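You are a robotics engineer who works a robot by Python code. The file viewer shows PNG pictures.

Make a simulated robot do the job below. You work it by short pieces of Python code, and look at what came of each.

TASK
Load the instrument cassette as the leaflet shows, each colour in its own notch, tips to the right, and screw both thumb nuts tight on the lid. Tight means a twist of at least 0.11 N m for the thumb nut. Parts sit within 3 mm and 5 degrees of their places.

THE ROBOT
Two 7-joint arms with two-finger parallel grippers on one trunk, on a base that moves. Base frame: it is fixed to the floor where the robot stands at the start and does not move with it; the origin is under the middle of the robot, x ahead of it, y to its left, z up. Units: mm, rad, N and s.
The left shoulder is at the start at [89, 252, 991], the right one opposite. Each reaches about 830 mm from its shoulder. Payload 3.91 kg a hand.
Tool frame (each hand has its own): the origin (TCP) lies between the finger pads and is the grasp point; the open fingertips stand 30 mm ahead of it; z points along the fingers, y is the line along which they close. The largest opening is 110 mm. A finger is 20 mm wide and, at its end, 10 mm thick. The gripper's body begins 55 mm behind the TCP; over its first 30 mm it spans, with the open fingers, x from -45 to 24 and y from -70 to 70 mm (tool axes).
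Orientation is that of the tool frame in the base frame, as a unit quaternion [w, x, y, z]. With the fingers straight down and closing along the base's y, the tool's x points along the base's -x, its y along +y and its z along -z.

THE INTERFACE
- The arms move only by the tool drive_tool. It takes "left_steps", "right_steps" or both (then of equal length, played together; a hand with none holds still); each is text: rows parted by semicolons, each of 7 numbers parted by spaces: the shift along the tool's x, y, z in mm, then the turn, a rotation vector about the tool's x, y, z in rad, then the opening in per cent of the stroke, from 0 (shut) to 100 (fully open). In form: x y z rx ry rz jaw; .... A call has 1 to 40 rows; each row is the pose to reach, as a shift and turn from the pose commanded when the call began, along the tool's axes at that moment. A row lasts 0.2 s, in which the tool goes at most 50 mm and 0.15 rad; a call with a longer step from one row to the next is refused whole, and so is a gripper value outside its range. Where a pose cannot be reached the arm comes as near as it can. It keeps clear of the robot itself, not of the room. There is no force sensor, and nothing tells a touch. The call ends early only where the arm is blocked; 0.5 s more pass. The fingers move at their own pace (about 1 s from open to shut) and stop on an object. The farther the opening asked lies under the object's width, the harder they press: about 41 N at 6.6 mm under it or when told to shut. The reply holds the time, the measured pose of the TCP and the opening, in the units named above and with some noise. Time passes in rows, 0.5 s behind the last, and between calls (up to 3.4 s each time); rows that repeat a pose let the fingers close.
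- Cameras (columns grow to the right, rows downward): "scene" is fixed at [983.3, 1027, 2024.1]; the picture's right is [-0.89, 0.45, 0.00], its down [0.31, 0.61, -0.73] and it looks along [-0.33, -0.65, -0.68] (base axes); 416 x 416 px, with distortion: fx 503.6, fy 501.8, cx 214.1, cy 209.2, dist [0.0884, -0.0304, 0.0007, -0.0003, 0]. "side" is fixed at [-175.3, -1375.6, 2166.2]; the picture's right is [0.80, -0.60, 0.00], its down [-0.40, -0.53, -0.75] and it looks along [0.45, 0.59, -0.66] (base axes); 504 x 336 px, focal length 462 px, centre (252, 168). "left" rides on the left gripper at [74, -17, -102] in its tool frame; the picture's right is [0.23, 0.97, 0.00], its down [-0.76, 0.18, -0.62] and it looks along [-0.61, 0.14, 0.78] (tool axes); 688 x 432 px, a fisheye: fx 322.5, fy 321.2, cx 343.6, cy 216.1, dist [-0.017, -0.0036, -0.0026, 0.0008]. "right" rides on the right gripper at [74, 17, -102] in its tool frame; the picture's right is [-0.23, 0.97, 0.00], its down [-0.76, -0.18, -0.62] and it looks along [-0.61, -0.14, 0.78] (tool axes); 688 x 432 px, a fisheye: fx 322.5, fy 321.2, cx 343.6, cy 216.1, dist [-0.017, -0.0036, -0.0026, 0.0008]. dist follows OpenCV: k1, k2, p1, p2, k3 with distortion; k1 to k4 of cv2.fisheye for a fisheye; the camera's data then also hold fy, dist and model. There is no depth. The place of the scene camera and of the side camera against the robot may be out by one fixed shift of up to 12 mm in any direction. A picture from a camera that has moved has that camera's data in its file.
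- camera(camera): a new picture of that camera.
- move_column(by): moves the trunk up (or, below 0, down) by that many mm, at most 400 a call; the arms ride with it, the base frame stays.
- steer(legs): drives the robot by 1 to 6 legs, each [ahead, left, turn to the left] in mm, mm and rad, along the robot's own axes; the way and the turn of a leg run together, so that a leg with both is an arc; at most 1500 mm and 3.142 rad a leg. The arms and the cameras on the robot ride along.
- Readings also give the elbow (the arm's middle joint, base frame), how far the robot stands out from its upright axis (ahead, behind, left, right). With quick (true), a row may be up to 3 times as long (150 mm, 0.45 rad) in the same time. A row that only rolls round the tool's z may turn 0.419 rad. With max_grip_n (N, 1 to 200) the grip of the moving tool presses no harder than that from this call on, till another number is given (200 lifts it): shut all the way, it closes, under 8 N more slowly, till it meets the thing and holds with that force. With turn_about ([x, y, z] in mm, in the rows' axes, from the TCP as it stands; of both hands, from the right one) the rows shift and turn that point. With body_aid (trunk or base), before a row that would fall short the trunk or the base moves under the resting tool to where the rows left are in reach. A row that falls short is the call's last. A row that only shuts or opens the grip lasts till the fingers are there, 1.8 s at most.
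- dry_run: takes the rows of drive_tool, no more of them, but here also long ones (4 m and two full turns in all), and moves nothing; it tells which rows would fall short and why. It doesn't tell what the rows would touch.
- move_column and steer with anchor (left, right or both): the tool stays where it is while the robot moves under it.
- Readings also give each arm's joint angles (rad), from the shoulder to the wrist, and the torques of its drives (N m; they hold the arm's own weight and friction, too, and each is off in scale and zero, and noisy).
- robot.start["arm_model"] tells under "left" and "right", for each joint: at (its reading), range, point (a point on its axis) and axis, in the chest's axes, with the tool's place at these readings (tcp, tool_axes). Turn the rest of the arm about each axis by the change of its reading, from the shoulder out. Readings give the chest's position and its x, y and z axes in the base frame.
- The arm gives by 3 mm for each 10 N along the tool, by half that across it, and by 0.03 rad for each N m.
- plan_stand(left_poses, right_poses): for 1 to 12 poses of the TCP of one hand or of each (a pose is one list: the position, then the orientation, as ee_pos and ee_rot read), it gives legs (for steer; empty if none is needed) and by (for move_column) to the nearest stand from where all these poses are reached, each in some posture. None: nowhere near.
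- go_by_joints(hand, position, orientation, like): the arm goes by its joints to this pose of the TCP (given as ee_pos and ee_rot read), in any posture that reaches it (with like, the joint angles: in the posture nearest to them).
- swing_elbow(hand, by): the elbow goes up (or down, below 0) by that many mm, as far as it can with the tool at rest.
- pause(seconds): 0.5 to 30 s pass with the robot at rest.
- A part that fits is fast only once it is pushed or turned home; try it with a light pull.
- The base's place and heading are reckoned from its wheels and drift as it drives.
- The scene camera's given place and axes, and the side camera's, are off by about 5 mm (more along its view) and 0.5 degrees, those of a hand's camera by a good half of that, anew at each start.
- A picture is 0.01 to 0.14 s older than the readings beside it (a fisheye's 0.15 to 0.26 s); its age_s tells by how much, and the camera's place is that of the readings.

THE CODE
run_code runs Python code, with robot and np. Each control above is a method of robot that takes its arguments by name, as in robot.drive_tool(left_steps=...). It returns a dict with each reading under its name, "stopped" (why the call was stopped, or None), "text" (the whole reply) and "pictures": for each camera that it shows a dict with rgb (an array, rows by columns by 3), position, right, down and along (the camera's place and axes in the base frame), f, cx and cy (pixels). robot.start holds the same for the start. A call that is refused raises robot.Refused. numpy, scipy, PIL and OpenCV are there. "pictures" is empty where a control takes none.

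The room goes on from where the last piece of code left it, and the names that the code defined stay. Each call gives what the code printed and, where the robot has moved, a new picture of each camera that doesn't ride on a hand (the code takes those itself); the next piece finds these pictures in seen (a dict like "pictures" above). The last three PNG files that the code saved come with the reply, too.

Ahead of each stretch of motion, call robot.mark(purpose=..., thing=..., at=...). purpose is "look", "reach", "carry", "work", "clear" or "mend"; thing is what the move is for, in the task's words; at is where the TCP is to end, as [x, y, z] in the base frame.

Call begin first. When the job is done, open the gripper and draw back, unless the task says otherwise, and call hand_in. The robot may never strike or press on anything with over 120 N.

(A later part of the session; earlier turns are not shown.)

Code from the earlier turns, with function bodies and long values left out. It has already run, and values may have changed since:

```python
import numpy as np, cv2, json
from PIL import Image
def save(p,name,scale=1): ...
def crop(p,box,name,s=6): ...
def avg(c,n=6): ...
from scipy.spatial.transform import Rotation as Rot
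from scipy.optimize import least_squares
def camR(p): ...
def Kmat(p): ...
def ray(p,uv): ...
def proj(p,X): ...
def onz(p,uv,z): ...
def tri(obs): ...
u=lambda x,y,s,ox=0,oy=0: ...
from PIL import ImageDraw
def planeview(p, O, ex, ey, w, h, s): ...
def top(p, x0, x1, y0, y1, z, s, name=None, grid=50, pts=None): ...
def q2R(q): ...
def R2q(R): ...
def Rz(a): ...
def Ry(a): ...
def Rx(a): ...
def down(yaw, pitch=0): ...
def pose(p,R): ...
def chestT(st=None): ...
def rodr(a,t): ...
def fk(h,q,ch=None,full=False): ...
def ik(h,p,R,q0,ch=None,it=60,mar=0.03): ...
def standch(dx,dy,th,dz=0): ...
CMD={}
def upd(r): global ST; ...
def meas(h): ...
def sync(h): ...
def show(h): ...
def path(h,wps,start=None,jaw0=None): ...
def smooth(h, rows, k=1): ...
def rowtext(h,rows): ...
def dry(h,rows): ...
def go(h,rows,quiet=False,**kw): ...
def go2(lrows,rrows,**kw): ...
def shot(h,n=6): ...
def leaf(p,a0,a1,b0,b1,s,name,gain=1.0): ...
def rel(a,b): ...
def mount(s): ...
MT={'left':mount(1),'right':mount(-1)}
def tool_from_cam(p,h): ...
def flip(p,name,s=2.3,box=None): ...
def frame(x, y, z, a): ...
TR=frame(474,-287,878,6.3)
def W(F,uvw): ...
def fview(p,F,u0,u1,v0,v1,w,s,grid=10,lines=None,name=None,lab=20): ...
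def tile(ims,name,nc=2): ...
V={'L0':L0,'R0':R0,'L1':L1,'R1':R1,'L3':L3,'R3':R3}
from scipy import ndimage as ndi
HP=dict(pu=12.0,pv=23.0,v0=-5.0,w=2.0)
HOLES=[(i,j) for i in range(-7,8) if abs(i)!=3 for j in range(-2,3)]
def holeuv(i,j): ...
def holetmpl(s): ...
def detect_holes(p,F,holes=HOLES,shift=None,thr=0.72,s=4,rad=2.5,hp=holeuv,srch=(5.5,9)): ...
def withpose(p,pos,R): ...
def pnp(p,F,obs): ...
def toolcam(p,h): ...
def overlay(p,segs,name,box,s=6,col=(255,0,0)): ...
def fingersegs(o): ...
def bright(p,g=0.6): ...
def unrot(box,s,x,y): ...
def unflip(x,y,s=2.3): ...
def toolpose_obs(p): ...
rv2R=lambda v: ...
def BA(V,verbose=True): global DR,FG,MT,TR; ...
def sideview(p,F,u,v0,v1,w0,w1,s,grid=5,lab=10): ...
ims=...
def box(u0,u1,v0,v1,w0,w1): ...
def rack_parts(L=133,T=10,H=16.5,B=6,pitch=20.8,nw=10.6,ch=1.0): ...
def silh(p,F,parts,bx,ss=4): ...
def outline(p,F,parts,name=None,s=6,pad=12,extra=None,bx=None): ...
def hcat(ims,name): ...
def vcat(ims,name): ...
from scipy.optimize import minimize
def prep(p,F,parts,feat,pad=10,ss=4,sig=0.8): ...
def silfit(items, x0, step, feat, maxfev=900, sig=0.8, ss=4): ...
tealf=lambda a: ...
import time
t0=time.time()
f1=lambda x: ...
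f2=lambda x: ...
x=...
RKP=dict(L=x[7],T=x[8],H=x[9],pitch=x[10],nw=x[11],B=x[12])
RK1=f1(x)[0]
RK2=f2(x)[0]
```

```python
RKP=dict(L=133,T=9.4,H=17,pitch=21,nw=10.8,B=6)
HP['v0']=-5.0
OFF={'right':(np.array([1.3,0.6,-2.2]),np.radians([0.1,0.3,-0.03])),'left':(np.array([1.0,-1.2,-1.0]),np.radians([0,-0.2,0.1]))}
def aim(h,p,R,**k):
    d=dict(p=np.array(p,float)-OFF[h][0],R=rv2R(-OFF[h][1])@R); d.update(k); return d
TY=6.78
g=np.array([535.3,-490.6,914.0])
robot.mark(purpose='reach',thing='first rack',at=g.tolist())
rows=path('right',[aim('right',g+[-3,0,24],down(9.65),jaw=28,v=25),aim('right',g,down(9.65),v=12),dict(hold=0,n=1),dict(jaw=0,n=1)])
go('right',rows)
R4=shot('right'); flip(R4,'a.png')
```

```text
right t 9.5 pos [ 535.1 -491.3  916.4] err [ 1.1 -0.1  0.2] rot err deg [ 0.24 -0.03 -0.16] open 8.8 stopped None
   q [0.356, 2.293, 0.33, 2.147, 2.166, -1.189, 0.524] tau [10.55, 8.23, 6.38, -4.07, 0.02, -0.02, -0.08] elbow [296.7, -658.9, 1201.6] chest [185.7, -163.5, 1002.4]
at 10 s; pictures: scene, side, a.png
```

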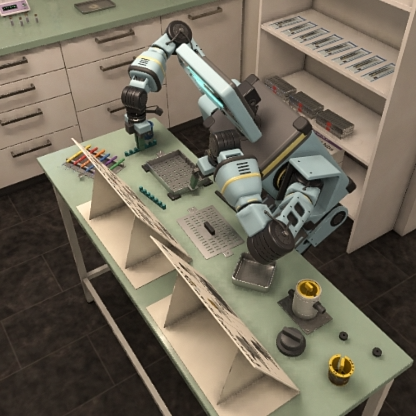

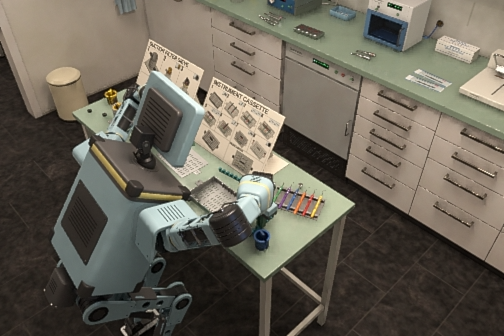

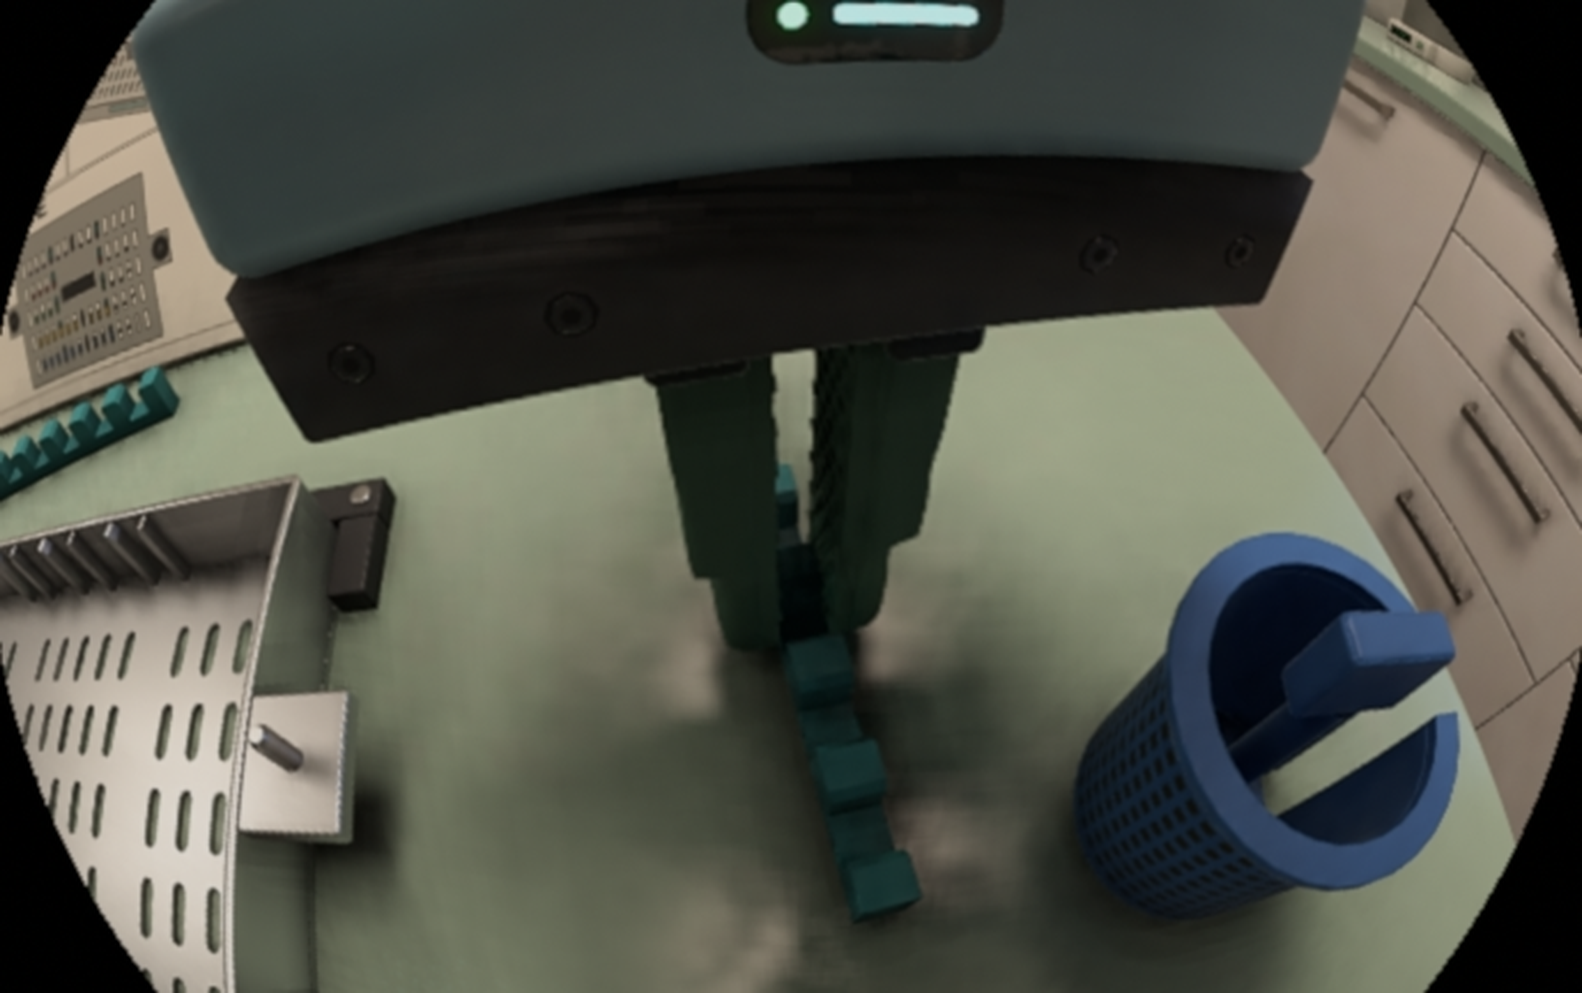

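```python
def precal(p):
    pos,R=toolpose_obs(p); t,M=MT[p['h']]; return withpose(p,pos+R@t,R@M)
def localize(p,F=None,holes=HOLES,hp=holeuv,verbose=True,thr=0.72,prior=(0.6,0.07),shift=None):
    F=F or TR; c=precal(p); pos,R=toolpose_obs(p); t,M=MT[p['h']]
    ob,sh=detect_holes(c,F,holes,hp=hp,srch=(3,3),thr=thr,shift=shift)
    for it in range(2):
        X=W(F,[hp(*ij) for ij,_ in ob]); U=np.array([q for _,q in ob])
        def cam(d):
            R2=rv2R(np.radians(d[3:]))@R; return withpose(p,pos+d[:3]+R2@t,R2@M),(pos+d[:3],R2)
        f=lambda d:np.r_[(proj(cam(d)[0],X)-U).ravel()/0.25,d[:3]/prior[0],d[3:]/prior[1]]
        s=least_squares(f,np.zeros(6),loss='soft_l1',f_scale=1.5)
        e=np.linalg.norm(s.fun[:-6].reshape(-1,2),axis=1)*0.25
        if it==0: ob=[o for o,ee in zip(ob,e) if ee<1.0]
    p['cal'],p['tool']=cam(s.x); p['stand']=1
    if F is TR: p['holes']=ob
    if verbose: print('loc n',len(ob),'res %.2f'%np.median(e),'d',s.x,'| act-cmd',p['tool'][0]-p['cmd'][0],np.degrees(Rot.from_matrix(p['tool'][1]@p['cmd'][1].T).as_rotvec()))
    return p['tool']
def inv(F): return (-F[1].T@F[0],F[1].T)
def mul(A,B): return (A[0]+A[1]@B[0],A[1]@B[1])
def desc(F,ref=None):
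    G=mul(inv(ref),F) if ref is not None else F
    return 'pos %s rot %s'%(np.round(G[0],2),np.round(np.degrees(Rot.from_matrix(G[1]).as_rotvec()),2))
localize(R4); V['R4']=R4
print(R4['tool'][0])
IH=mul(inv(R4['tool']),RK1); print(IH)
outline(R4['cal'],RK1,rack_parts(**RKP),'a.png',s=6)
tgt=(W(TR,[36.1,0.4,2+24+6]),TR[1]); T1=mul(tgt,inv((np.array([IH[0][0],0,IH[0][2]]),down(0).T@frame(0,0,0,0)[1])))
print(T1[0])
robot.mark(purpose='carry',thing='first rack',at=[float(v) for v in T1[0]-[0,0,30]])
p0=CMD['right'][0]
rows=path('right',[dict(p=p0+[0,0,25],v=25),dict(p=p0+[-8,15,58],v=35),aim('right',T1[0]+[3,-20,28],T1[1],v=40),aim('right',T1[0]+[0,0,10],T1[1],v=25),aim('right',T1[0],T1[1],v=10)])
rows=smooth('right',rows)
go('right',rows)
R5=shot('right'); L5=shot('left'); localize(R5); localize(L5)
flip(R5,'b.png'); flip(L5,'c.png',5,(230,130,480,330))
```

```text
loc n 23 res 0.09 d [-0.48 -0.48 -0.37  0.04 -0.02  0.03] | act-cmd [ 0.55 -0.07 -0.1 ] [ 0.32 -0.02 -0.14]
[ 534.55 -491.27  916.1 ]
(array([-0.6 ,  0.43, 36.51]), array([[-0.  , -1.  , -0.01],
       [-1.  ,  0.  ,  0.  ],
       [-0.  ,  0.01, -1.  ]]))
[ 480.1  -324.89  949.59]
right t 12.0 pos [ 478.  -325.   949.9] err [-0.8   0.49 -1.89] rot err deg [ 0.13 -0.16  0.3 ] open 8.8 stopped None
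   q [0.007, 2.443, 1.073, 2.271, 2.224, -1.3, 1.182] tau [12.4, 2.18, 5.68, -4.34, -0.05, 0.07, -0.04] elbow [374.6, -607.7, 1204.6] chest [185.5, -163.6, 1002.9]
loc n 44 res 0.25 d [-0.37 -0.39  1.91 -0.05  0.01  0.03] | act-cmd [-0.71  0.95 -0.17] [ 0.11 -0.08  0.35]
loc n 51 res 0.22 d [-0.23  0.03 -0.98 -0.18  0.04  0.08] | act-cmd [ 1.35 -2.93 -2.23] [0.09 0.06 0.19]
at 12 s; pictures: scene, side, a.png, b.png, c.png
```

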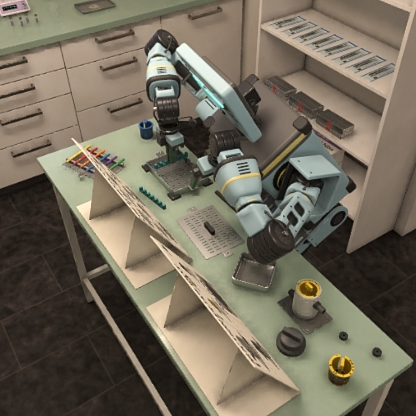

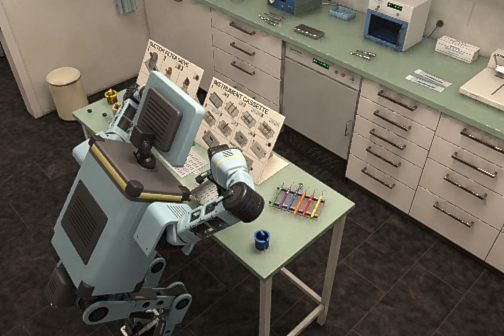

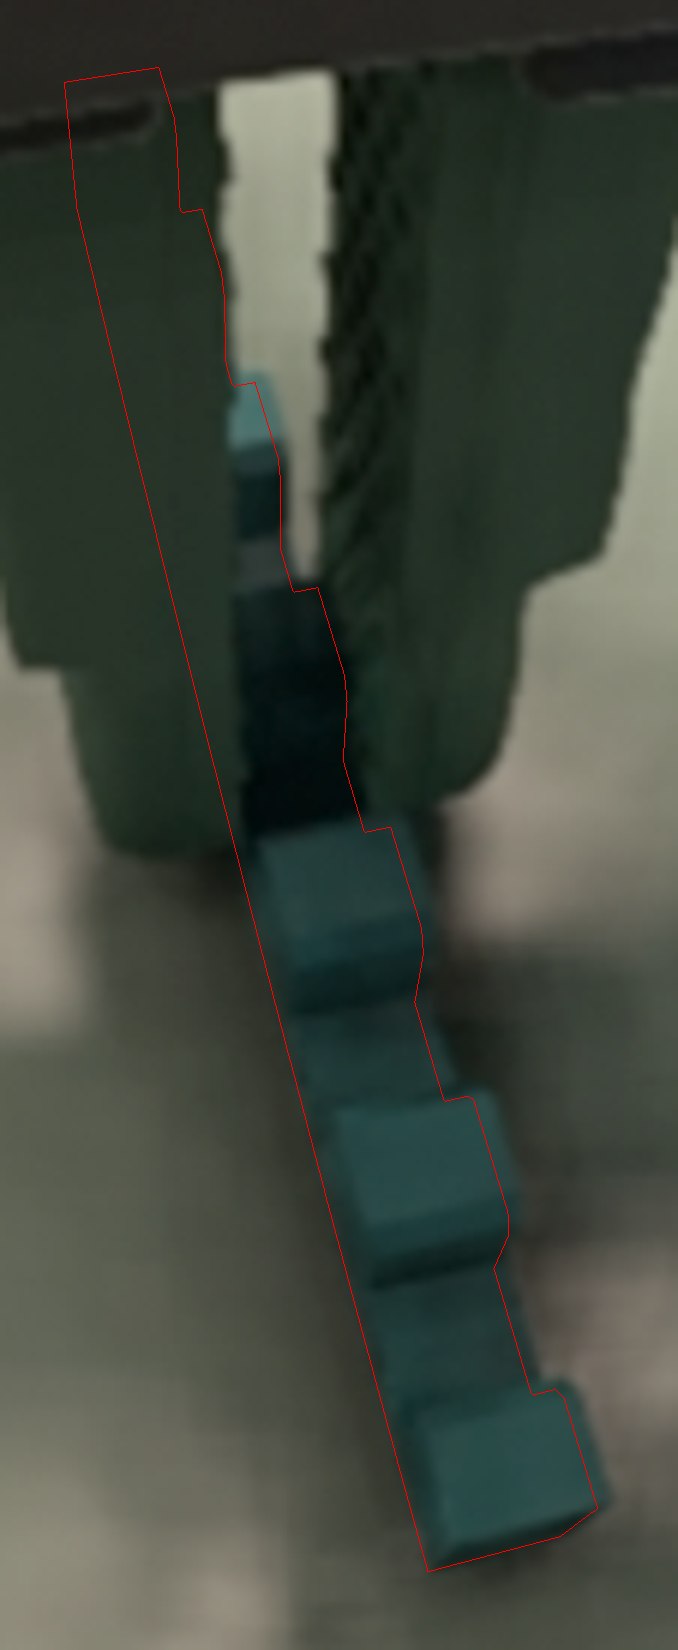

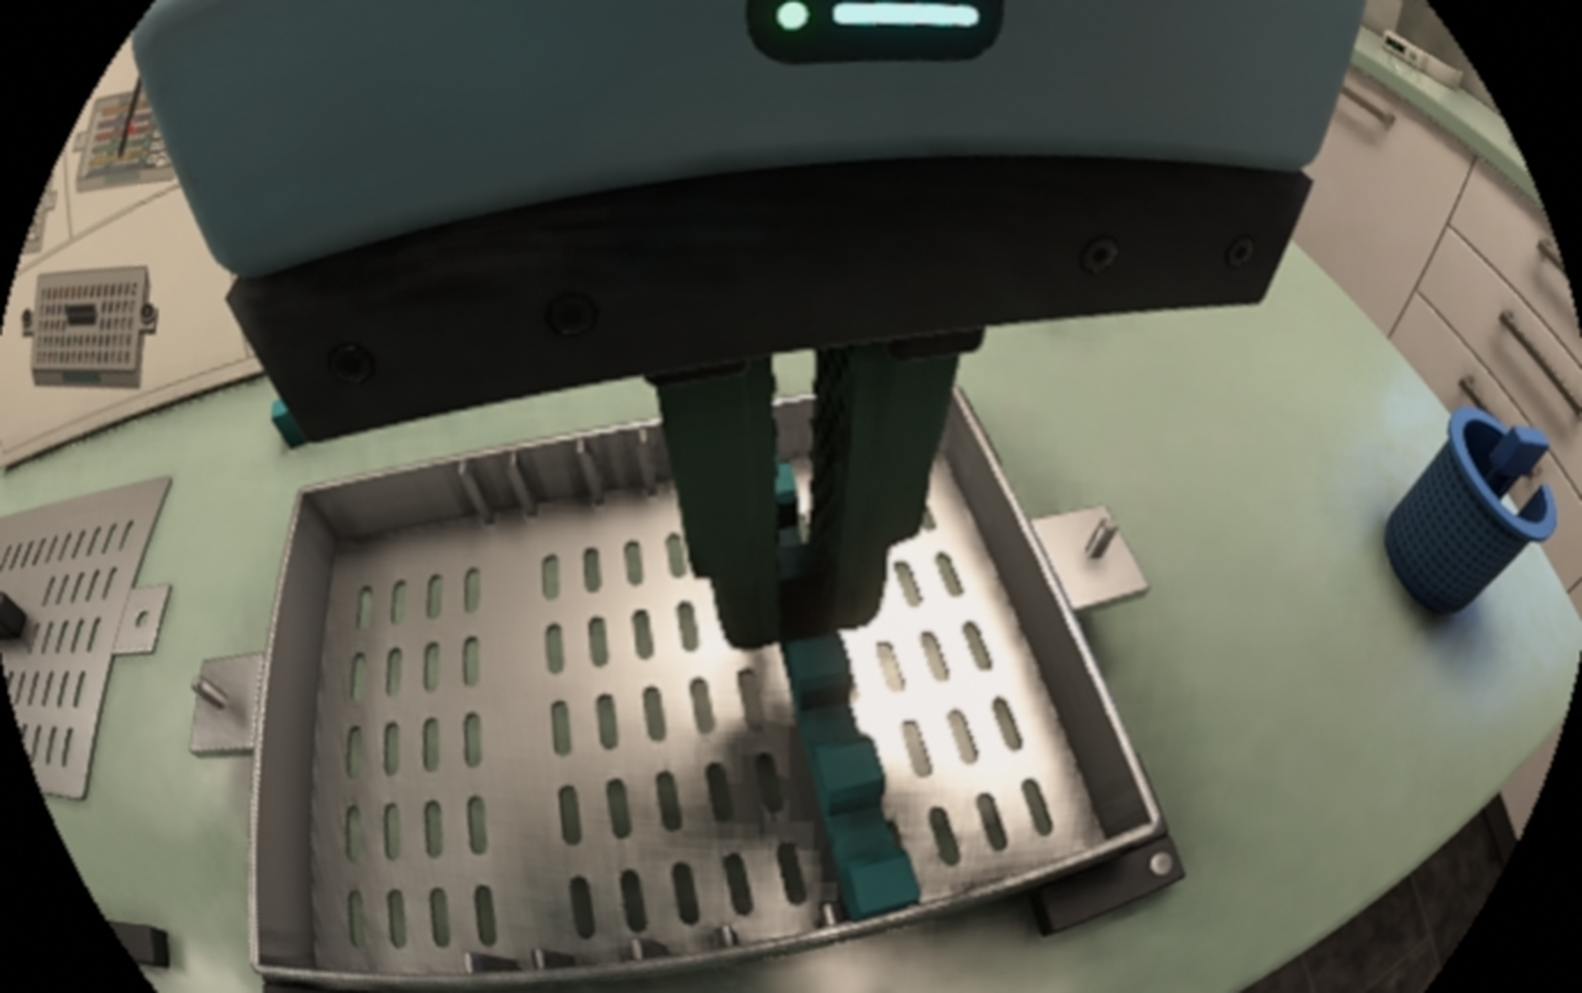

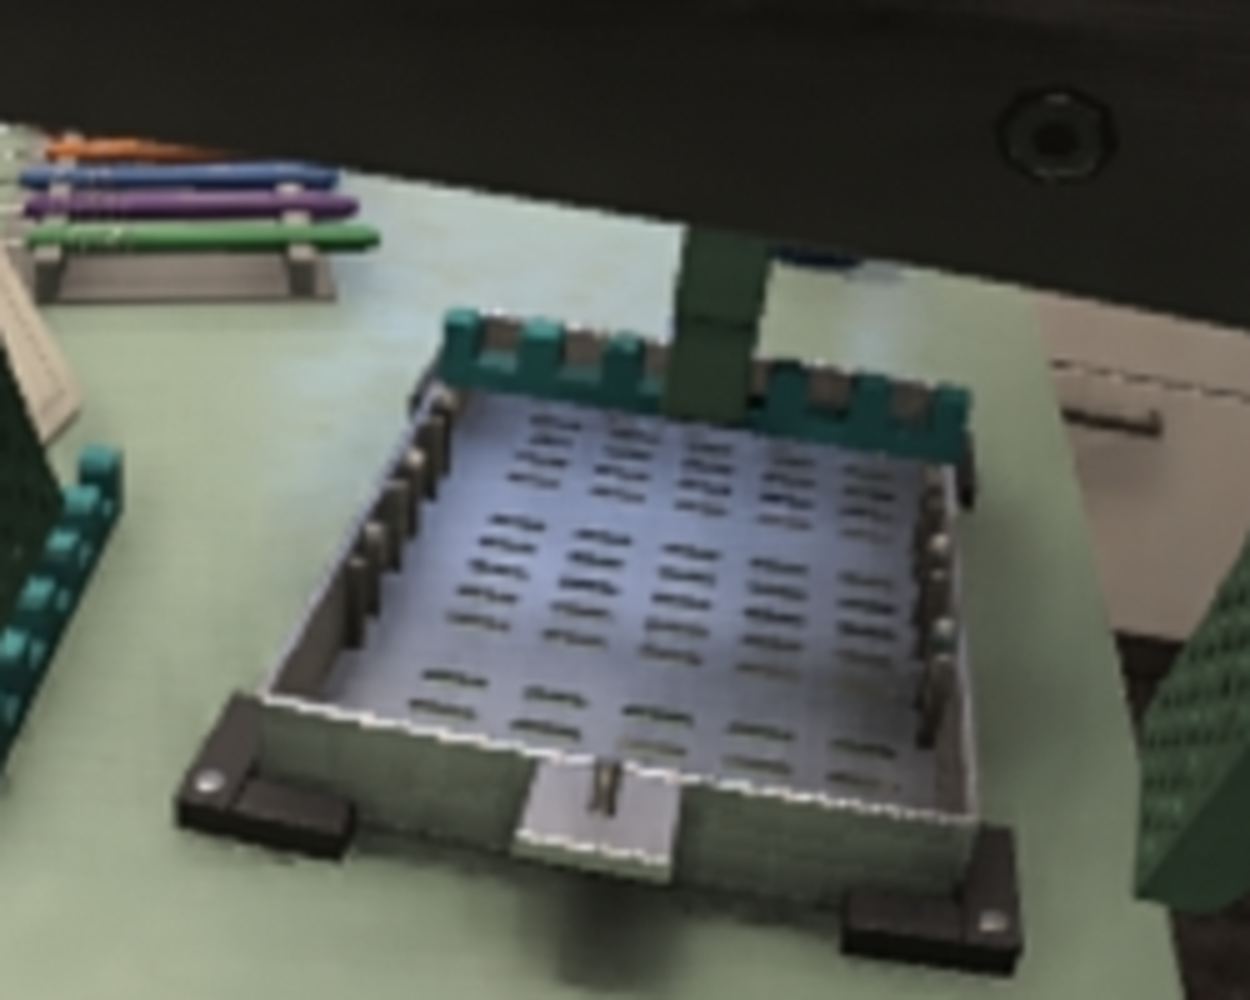

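```python
V['R5']=R5; V['L5']=L5
s=BA(V)
ims=[fview(V[k]['cal'],TR,-55,55,58,75,26,14,grid=5,lab=10) for k in['R5','R4','R3']]+[fview(V[k]['cal'],TR,-55,55,-75,-58,26,14,grid=5,lab=10) for k in['R5','R3']]
vcat(ims,'a.png')
fview(R5['cal'],TR,-130,130,-80,80,26,6,name='b.png')
```

```text
left mount [-2.55 -0.72 -0.69 -0.02 -0.23 -0.19] [0.3  0.21 0.63 0.06 0.07 0.07]
right mount [ 0.52  1.47  0.81  0.15  0.28 -0.03] [0.29 0.2  0.63 0.05 0.07 0.07]
tray [ 476.23 -288.77  881.41] 6.761462790249599 [0.33 0.34 0.67 0.07] {'pu': np.float64(11.997036328625535), 'pv': np.float64(23.00435310163888), 'v0': -5.0, 'w': 2.0}
drift [-2.59  0.39  0.3 ] finger [-0.46  0.83 -0.33] screws [-0.76  0.69 -9.04 -2.78] cost 245.10278891429283 924
L0 [-0.52 -0.32  0.54 -0.04  0.14 -0.08] 
R0 [ 0.5   0.32 -0.07 -0.03 -0.01  0.05] 
L1 [ 0.03 -1.11 -0.38 -0.04 -0.   -0.02] (array([ 0.61, -1.9 , -1.27]), array([-0.06,  0.02, -0.02]))
R1 [ 0.74 -0.39 -0.02 -0.   -0.   -0.18] (array([ 0.23,  0.6 , -1.  ]), array([ 0.03, -0.01, -0.19]))
L3 [-0.09  1.76 -0.   -0.07 -0.02  0.06] (array([ 1.41, -0.92, -0.95]), array([ 0.04, -0.33,  0.16]))
R3 [-0.2   0.74  0.11  0.01  0.09 -0.04] (array([ 1.73,  1.05, -2.35]), array([ 0.1 ,  0.33, -0.05]))
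R4 [-0.21 -0.24 -0.29  0.04 -0.01  0.01] (array([ 0.82,  0.17, -0.02]), array([ 0.32, -0.01, -0.16]))
R5 [-0.08 -0.15  2.   -0.05  0.02  0.01] (array([-0.42,  1.19, -0.07]), array([ 0.11, -0.07,  0.33]))
L5 [-0.03  0.06 -0.97 -0.1   0.03  0.06] (array([ 1.55, -2.91, -2.22]), array([0.17, 0.04, 0.16]))
at 12 s; pictures: a.png, b.png
```

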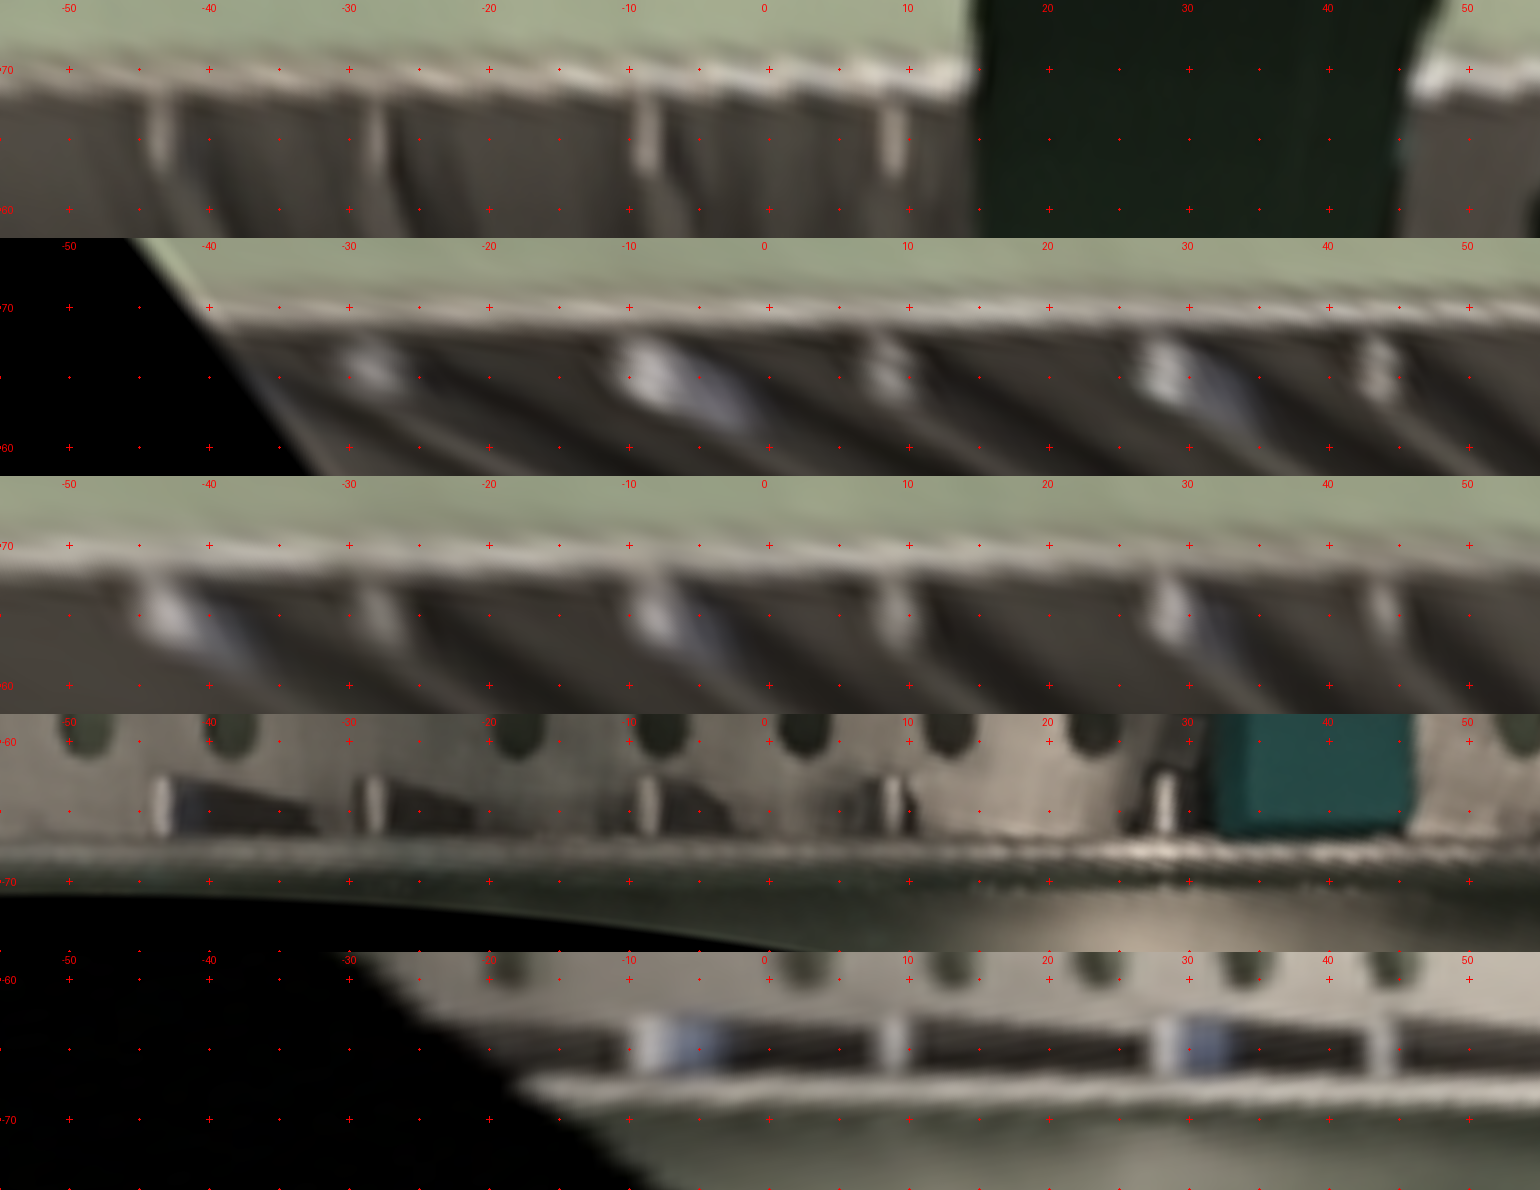

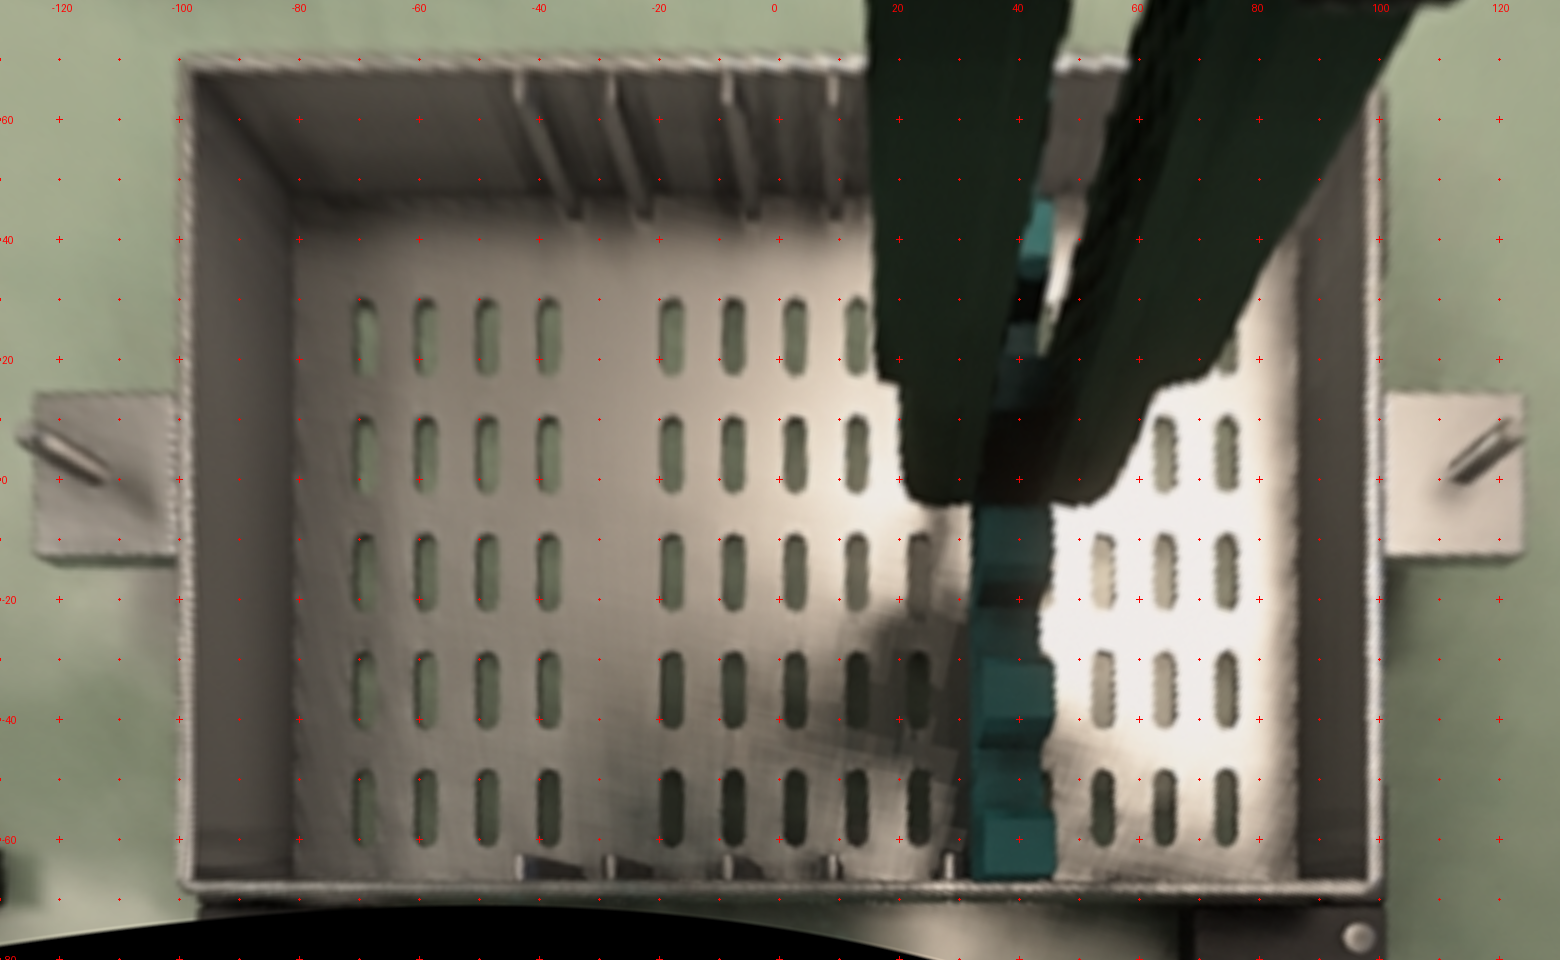

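```python
RIH=down(0).T@frame(0,0,0,0)[1]   # rack axes in tool axes
def held(tool,x): # x: tool x,y,z of rack origin, yaw, pitch (deg)
    return mul(tool,(np.array(x[:3],float),Rz(x[3])@Ry(x[4])@RIH))
def rack_near(**k):
    ps=rack_parts(**k); L=k['L'];T=k['T']
    return [box(-T/2,T/2,-L/2,-20,0,k['B'])]+ps[1:3]
x0=[-0.6,0,35.2,0,0]
Fh=held(R5['tool'],x0); print(desc(Fh,TR))
def trayseg():
    S_=[[[-98,-66.7,26],[98,-66.7,26],[98,67.8,26],[-98,67.8,26],[-98,-66.7,26]]]
    for uu in(-43.4,-28.1,-8.6,8.85,28.3,43.7):
        S_+=[[[uu,-66.7,26],[uu,-62.5,26]],[[uu,67.8,26],[uu,63,26]]]
    return [W(TR,s_) for s_ in S_]
a=outline(R5['cal'],Fh,rack_parts(**RKP),s=6,extra=trayseg(),bx=[270,15,380,240])
b=outline(L5['cal'],Fh,rack_parts(**RKP),s=9,extra=trayseg())
hcat([a,b],'a.png')
```

```text
pos [35.55 -1.21 35.11] rot [ 0.37 -0.04  0.38]
at 12 s; pictures: a.png
```

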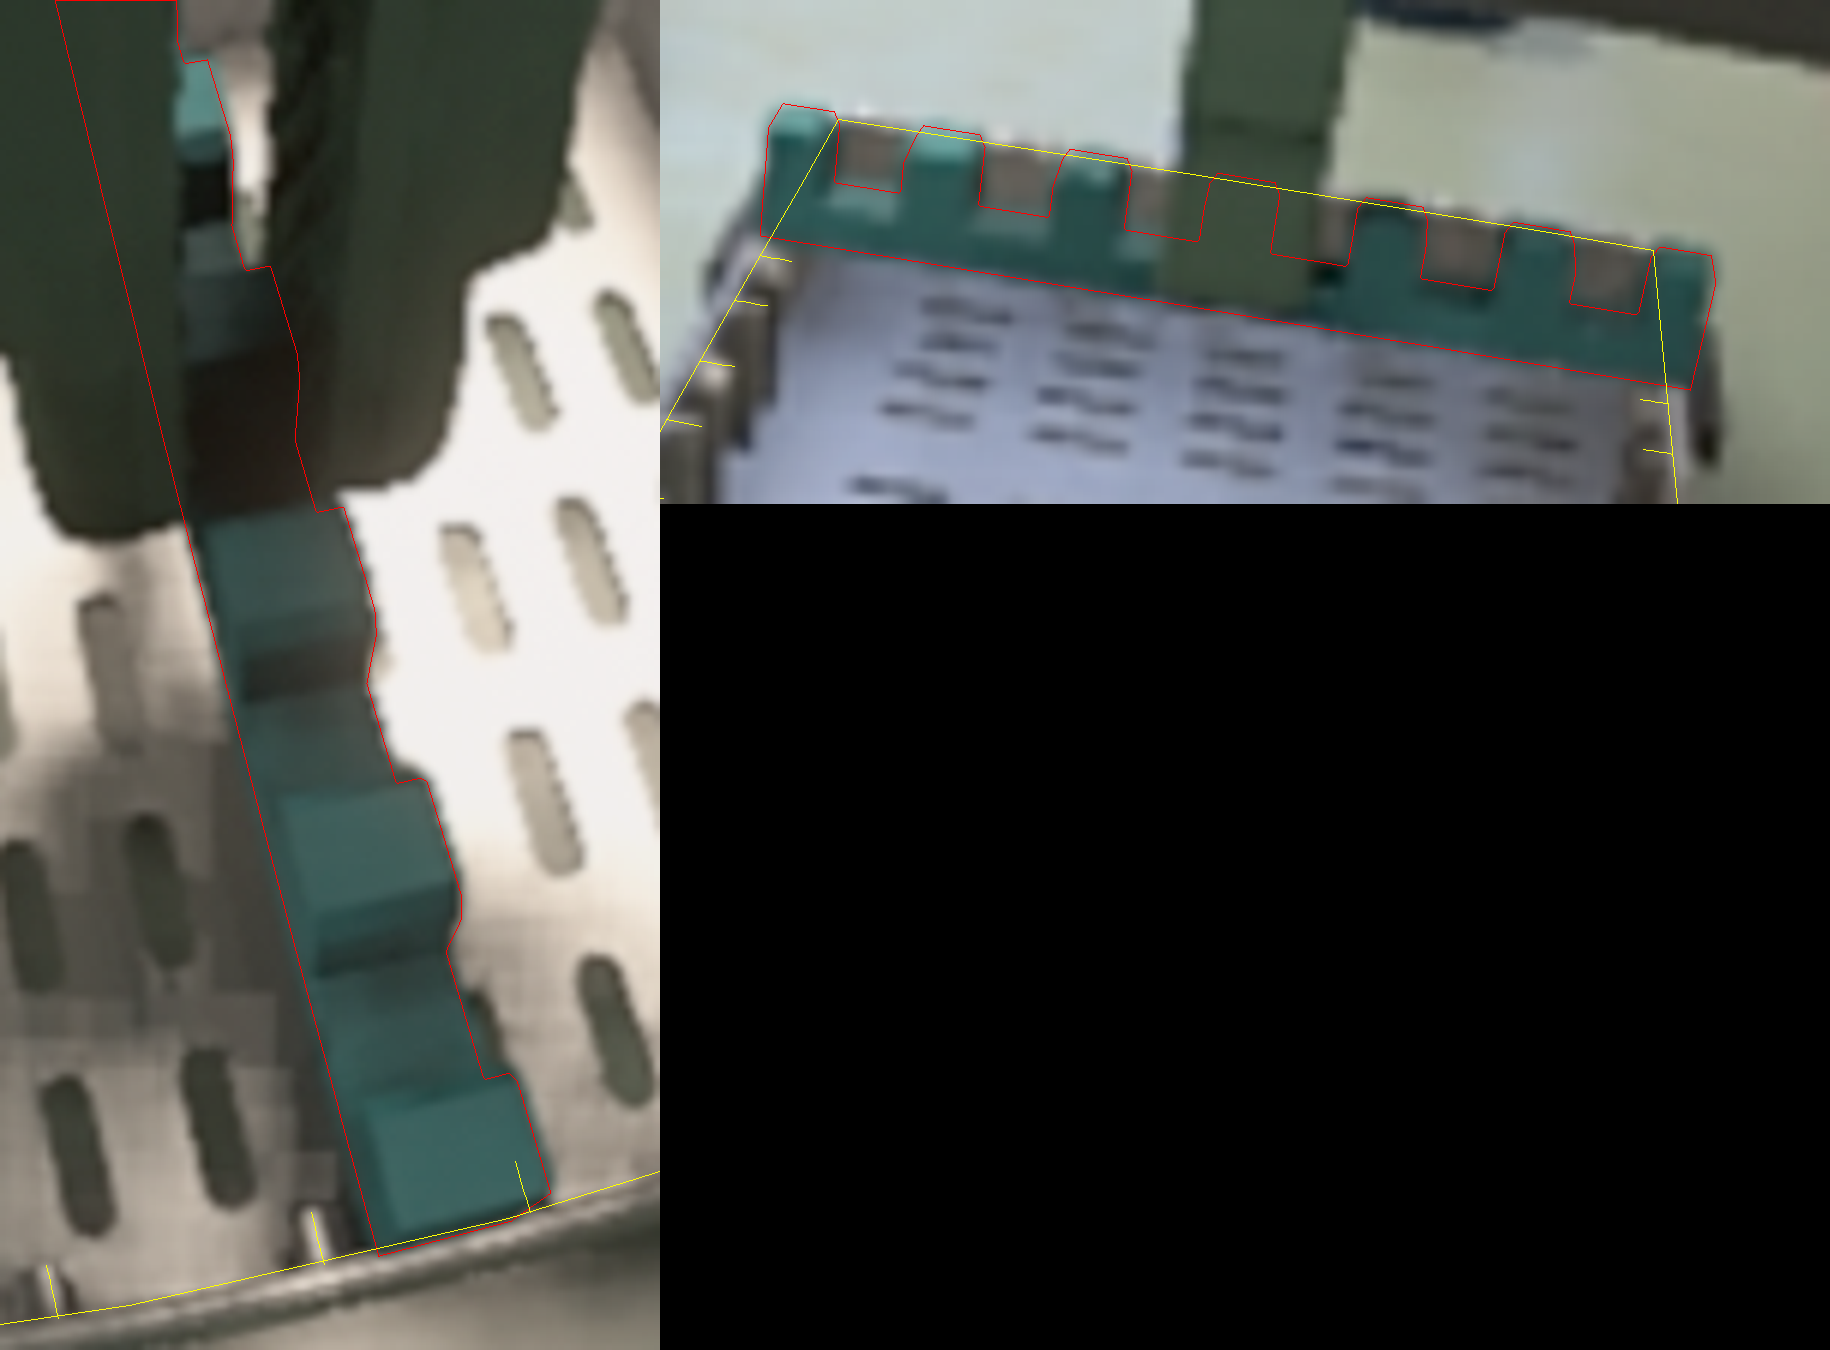

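```python
IHx=[-0.9,-0.1,35.2,0,0]
def corr(h,cur,tgt):
    """commanded pose that takes object frame cur to tgt"""
    D=mul(tgt,inv(cur)); return mul(D,CMD[h])
def trayF(u_,v_,w_): return (W(TR,[u_,v_,w_]),TR[1])
c=corr('right',held(R5['tool'],IHx),trayF(36,0.5,28.5))
go('right',path('right',[dict(p=c[0],R=c[1],n=2,hold=1)]))
R6=shot('right'); L6=shot('left'); localize(R6); localize(L6)
Fh=held(R6['tool'],IHx); print(desc(Fh,TR))
RKP['T']=9.9
a=outline(R6['cal'],Fh,rack_parts(**RKP),s=8,extra=trayseg(),bx=[270,15,360,120])
b=outline(L6['cal'],Fh,rack_parts(**RKP),s=8,extra=trayseg())
hcat([a,b],'a.png')
```

```text
right t 12.8 pos [ 480.3 -325.3  944.1] err [-0.17  0.36 -1.08] rot err deg [0.1  0.16 0.11] open 8.8 stopped None
   q [-0.005, 2.452, 1.059, 2.269, 2.215, -1.29, 1.187] tau [12.72, 2.61, 6.08, -4.01, -0.03, 0.03, -0.04] elbow [377.3, -603.0, 1201.5] chest [185.5, -163.6, 1002.9]
loc n 47 res 0.27 d [ 0.81 -0.13  1.61 -0.17  0.07  0.07] | act-cmd [ 0.3   1.23 -0.17] [-0.04  0.18  0.2 ]
loc n 44 res 0.23 d [-0.17  0.28 -0.8  -0.08  0.05  0.06] | act-cmd [ 1.46 -2.59 -2.11] [0.19 0.07 0.17]
pos [36.13  1.04 28.4 ] rot [-0.27 -0.12 -0.13]
at 13 s; pictures: scene, side, a.png
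```

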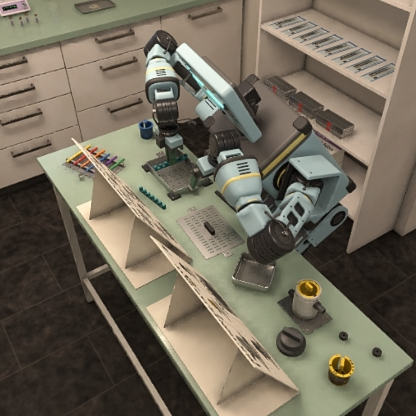

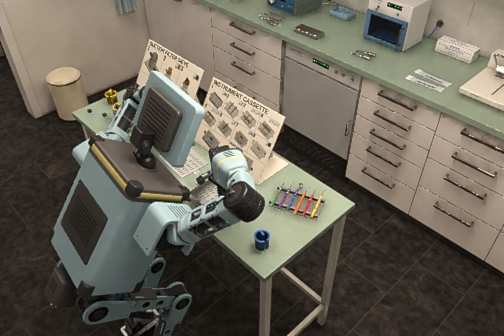

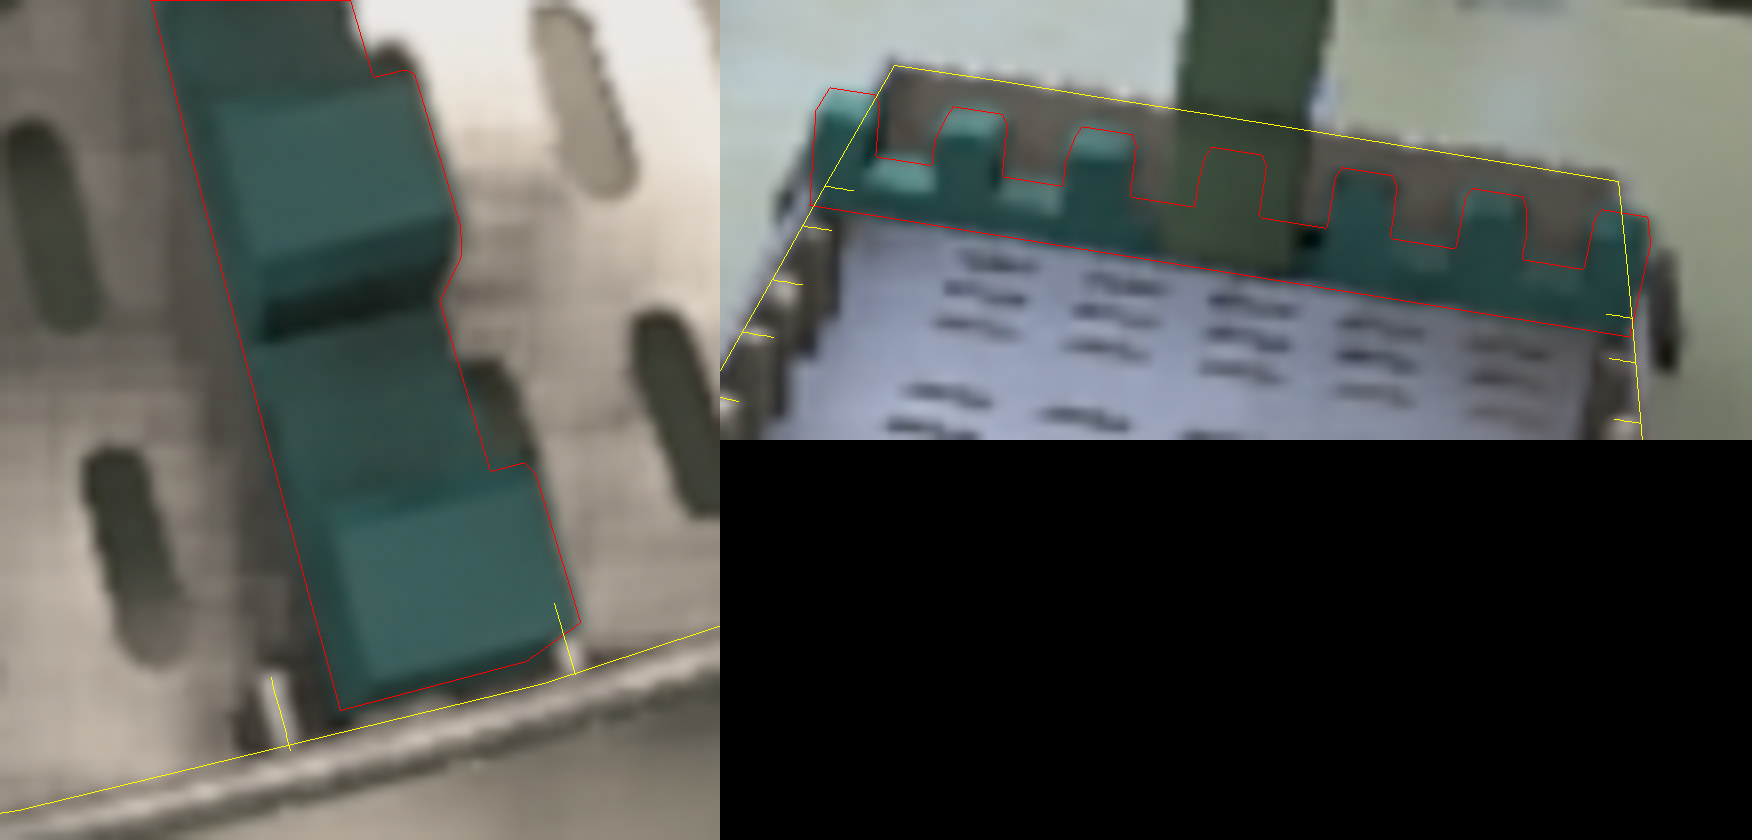

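```python
c=corr('right',Fh,(W(TR,[36,0.6,20.5]),TR[1]@Rx(-0.1)))
go('right',path('right',[dict(p=c[0],R=c[1],n=3)]))
R7=shot('right'); localize(R7); Fh=held(R7['tool'],IHx); print(desc(Fh,TR))
outline(R7['cal'],Fh,rack_parts(**RKP),'a.png',s=8,extra=trayseg(),bx=[270,15,360,120])
```

```text
right t 13.7 pos [ 479.3 -325.6  935.6] err [-0.62  0.08 -1.67] rot err deg [-0.04  0.2  -0.02] open 8.8 stopped None
   q [-0.014, 2.45, 1.047, 2.283, 2.196, -1.271, 1.196] tau [12.02, 2.02, 5.57, -4.0, -0.09, -0.02, 0.0] elbow [380.6, -608.4, 1201.1] chest [185.6, -163.5, 1002.9]
loc n 39 res 0.28 d [ 0.87  0.3   3.82 -0.03 -0.05  0.2 ] | act-cmd [0.09 0.83 1.95] [-0.1   0.16  0.17]
pos [36.41  0.35 22.62] rot [-0.09 -0.06 -0.02]
at 14 s; pictures: scene, side, a.png
```

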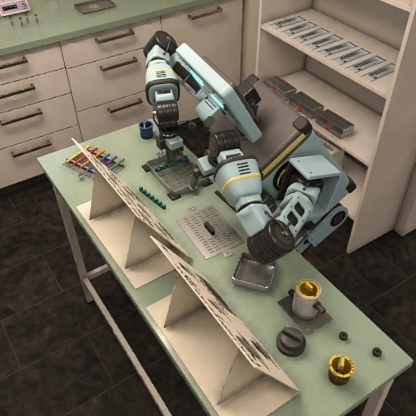

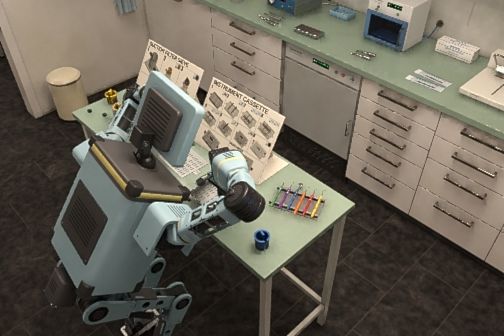

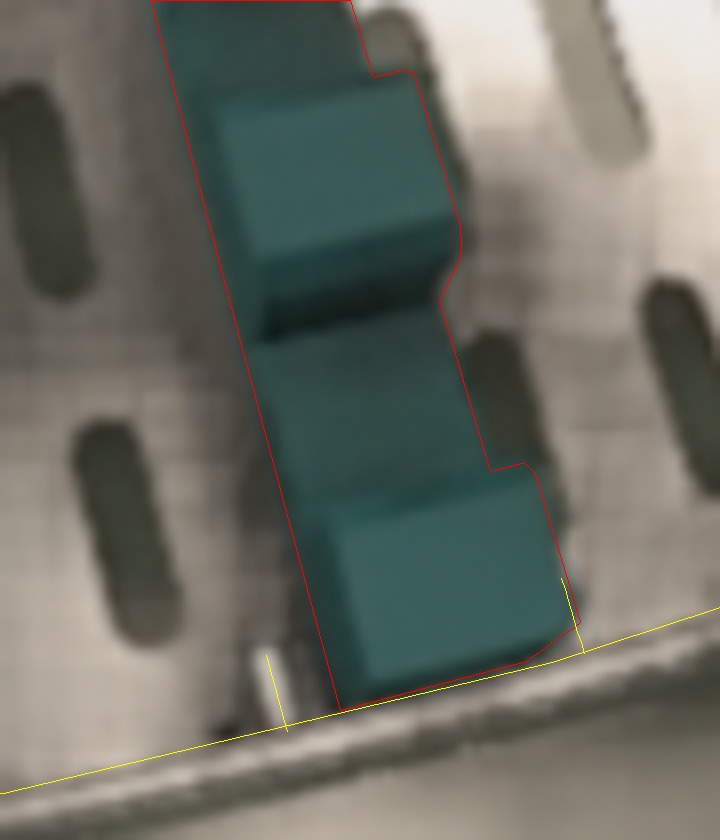

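```python
R7b=shot('right'); print(R7b['age_s'],R7b['position'],R7['position']); localize(R7b); Fh=held(R7b['tool'],IHx); print(desc(Fh,TR))
print(np.abs(R7b['rgb'].astype(float)-R7['rgb']).mean())
```

```text
0.206 [ 403.8 -316.1 1037.4] [ 403.8 -316.1 1037.4]
loc n 39 res 0.28 d [ 0.87  0.3   3.82 -0.03 -0.05  0.2 ] | act-cmd [0.09 0.83 1.96] [-0.1   0.16  0.17]
pos [36.41  0.35 22.62] rot [-0.09 -0.06 -0.03]
1.6711090026557565
at 14 s; pictures: none, as the robot has not moved
```

```python
robot.mark(purpose='carry',thing='first rack',at=[480,-325,918.6])
p0,R0_=CMD['right']; pz=p0.copy(); pz[2]=881.4+2+35.2+0.5-2.5
print(pz)
go('right',path('right',[dict(p=pz,v=6,hold=2)]))
R8=shot('right'); L8=shot('left'); localize(R8); localize(L8); Fh=held(R8['tool'],IHx); print(desc(Fh,TR))
a=outline(R8['cal'],Fh,rack_parts(**RKP),s=8,extra=trayseg(),bx=[270,15,360,120])
b=outline(L8['cal'],Fh,rack_parts(**RKP),s=8,extra=trayseg())
hcat([a,b],'a.png')
```

```text
[ 479.92 -325.68  916.6 ]
right t 15.0 pos [ 480.  -325.2  918. ] err [0.08 0.48 1.4 ] rot err deg [-0.03  0.08  0.09] open 8.8 stopped None
   q [-0.038, 2.461, 1.018, 2.311, 2.145, -1.222, 1.22] tau [10.9, 2.1, 4.76, -2.69, 0.01, 0.13, -0.02] elbow [386.6, -605.2, 1196.3] chest [185.3, -163.4, 1003.0]
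loc n 37 res 0.23 d [ 0.58 -0.54  1.15 -0.11 -0.05  0.13] | act-cmd [0.13 1.06 2.02] [-0.11 -0.02  0.12]
loc n 29 res 0.21 d [-0.64  0.53 -0.16 -0.03  0.03  0.1 ] | act-cmd [ 0.79 -2.24 -1.46] [0.24 0.05 0.21]
pos [36.21  0.53  2.01] rot [ 0.09 -0.09 -0.08]
at 15 s; pictures: scene, side, a.png
```

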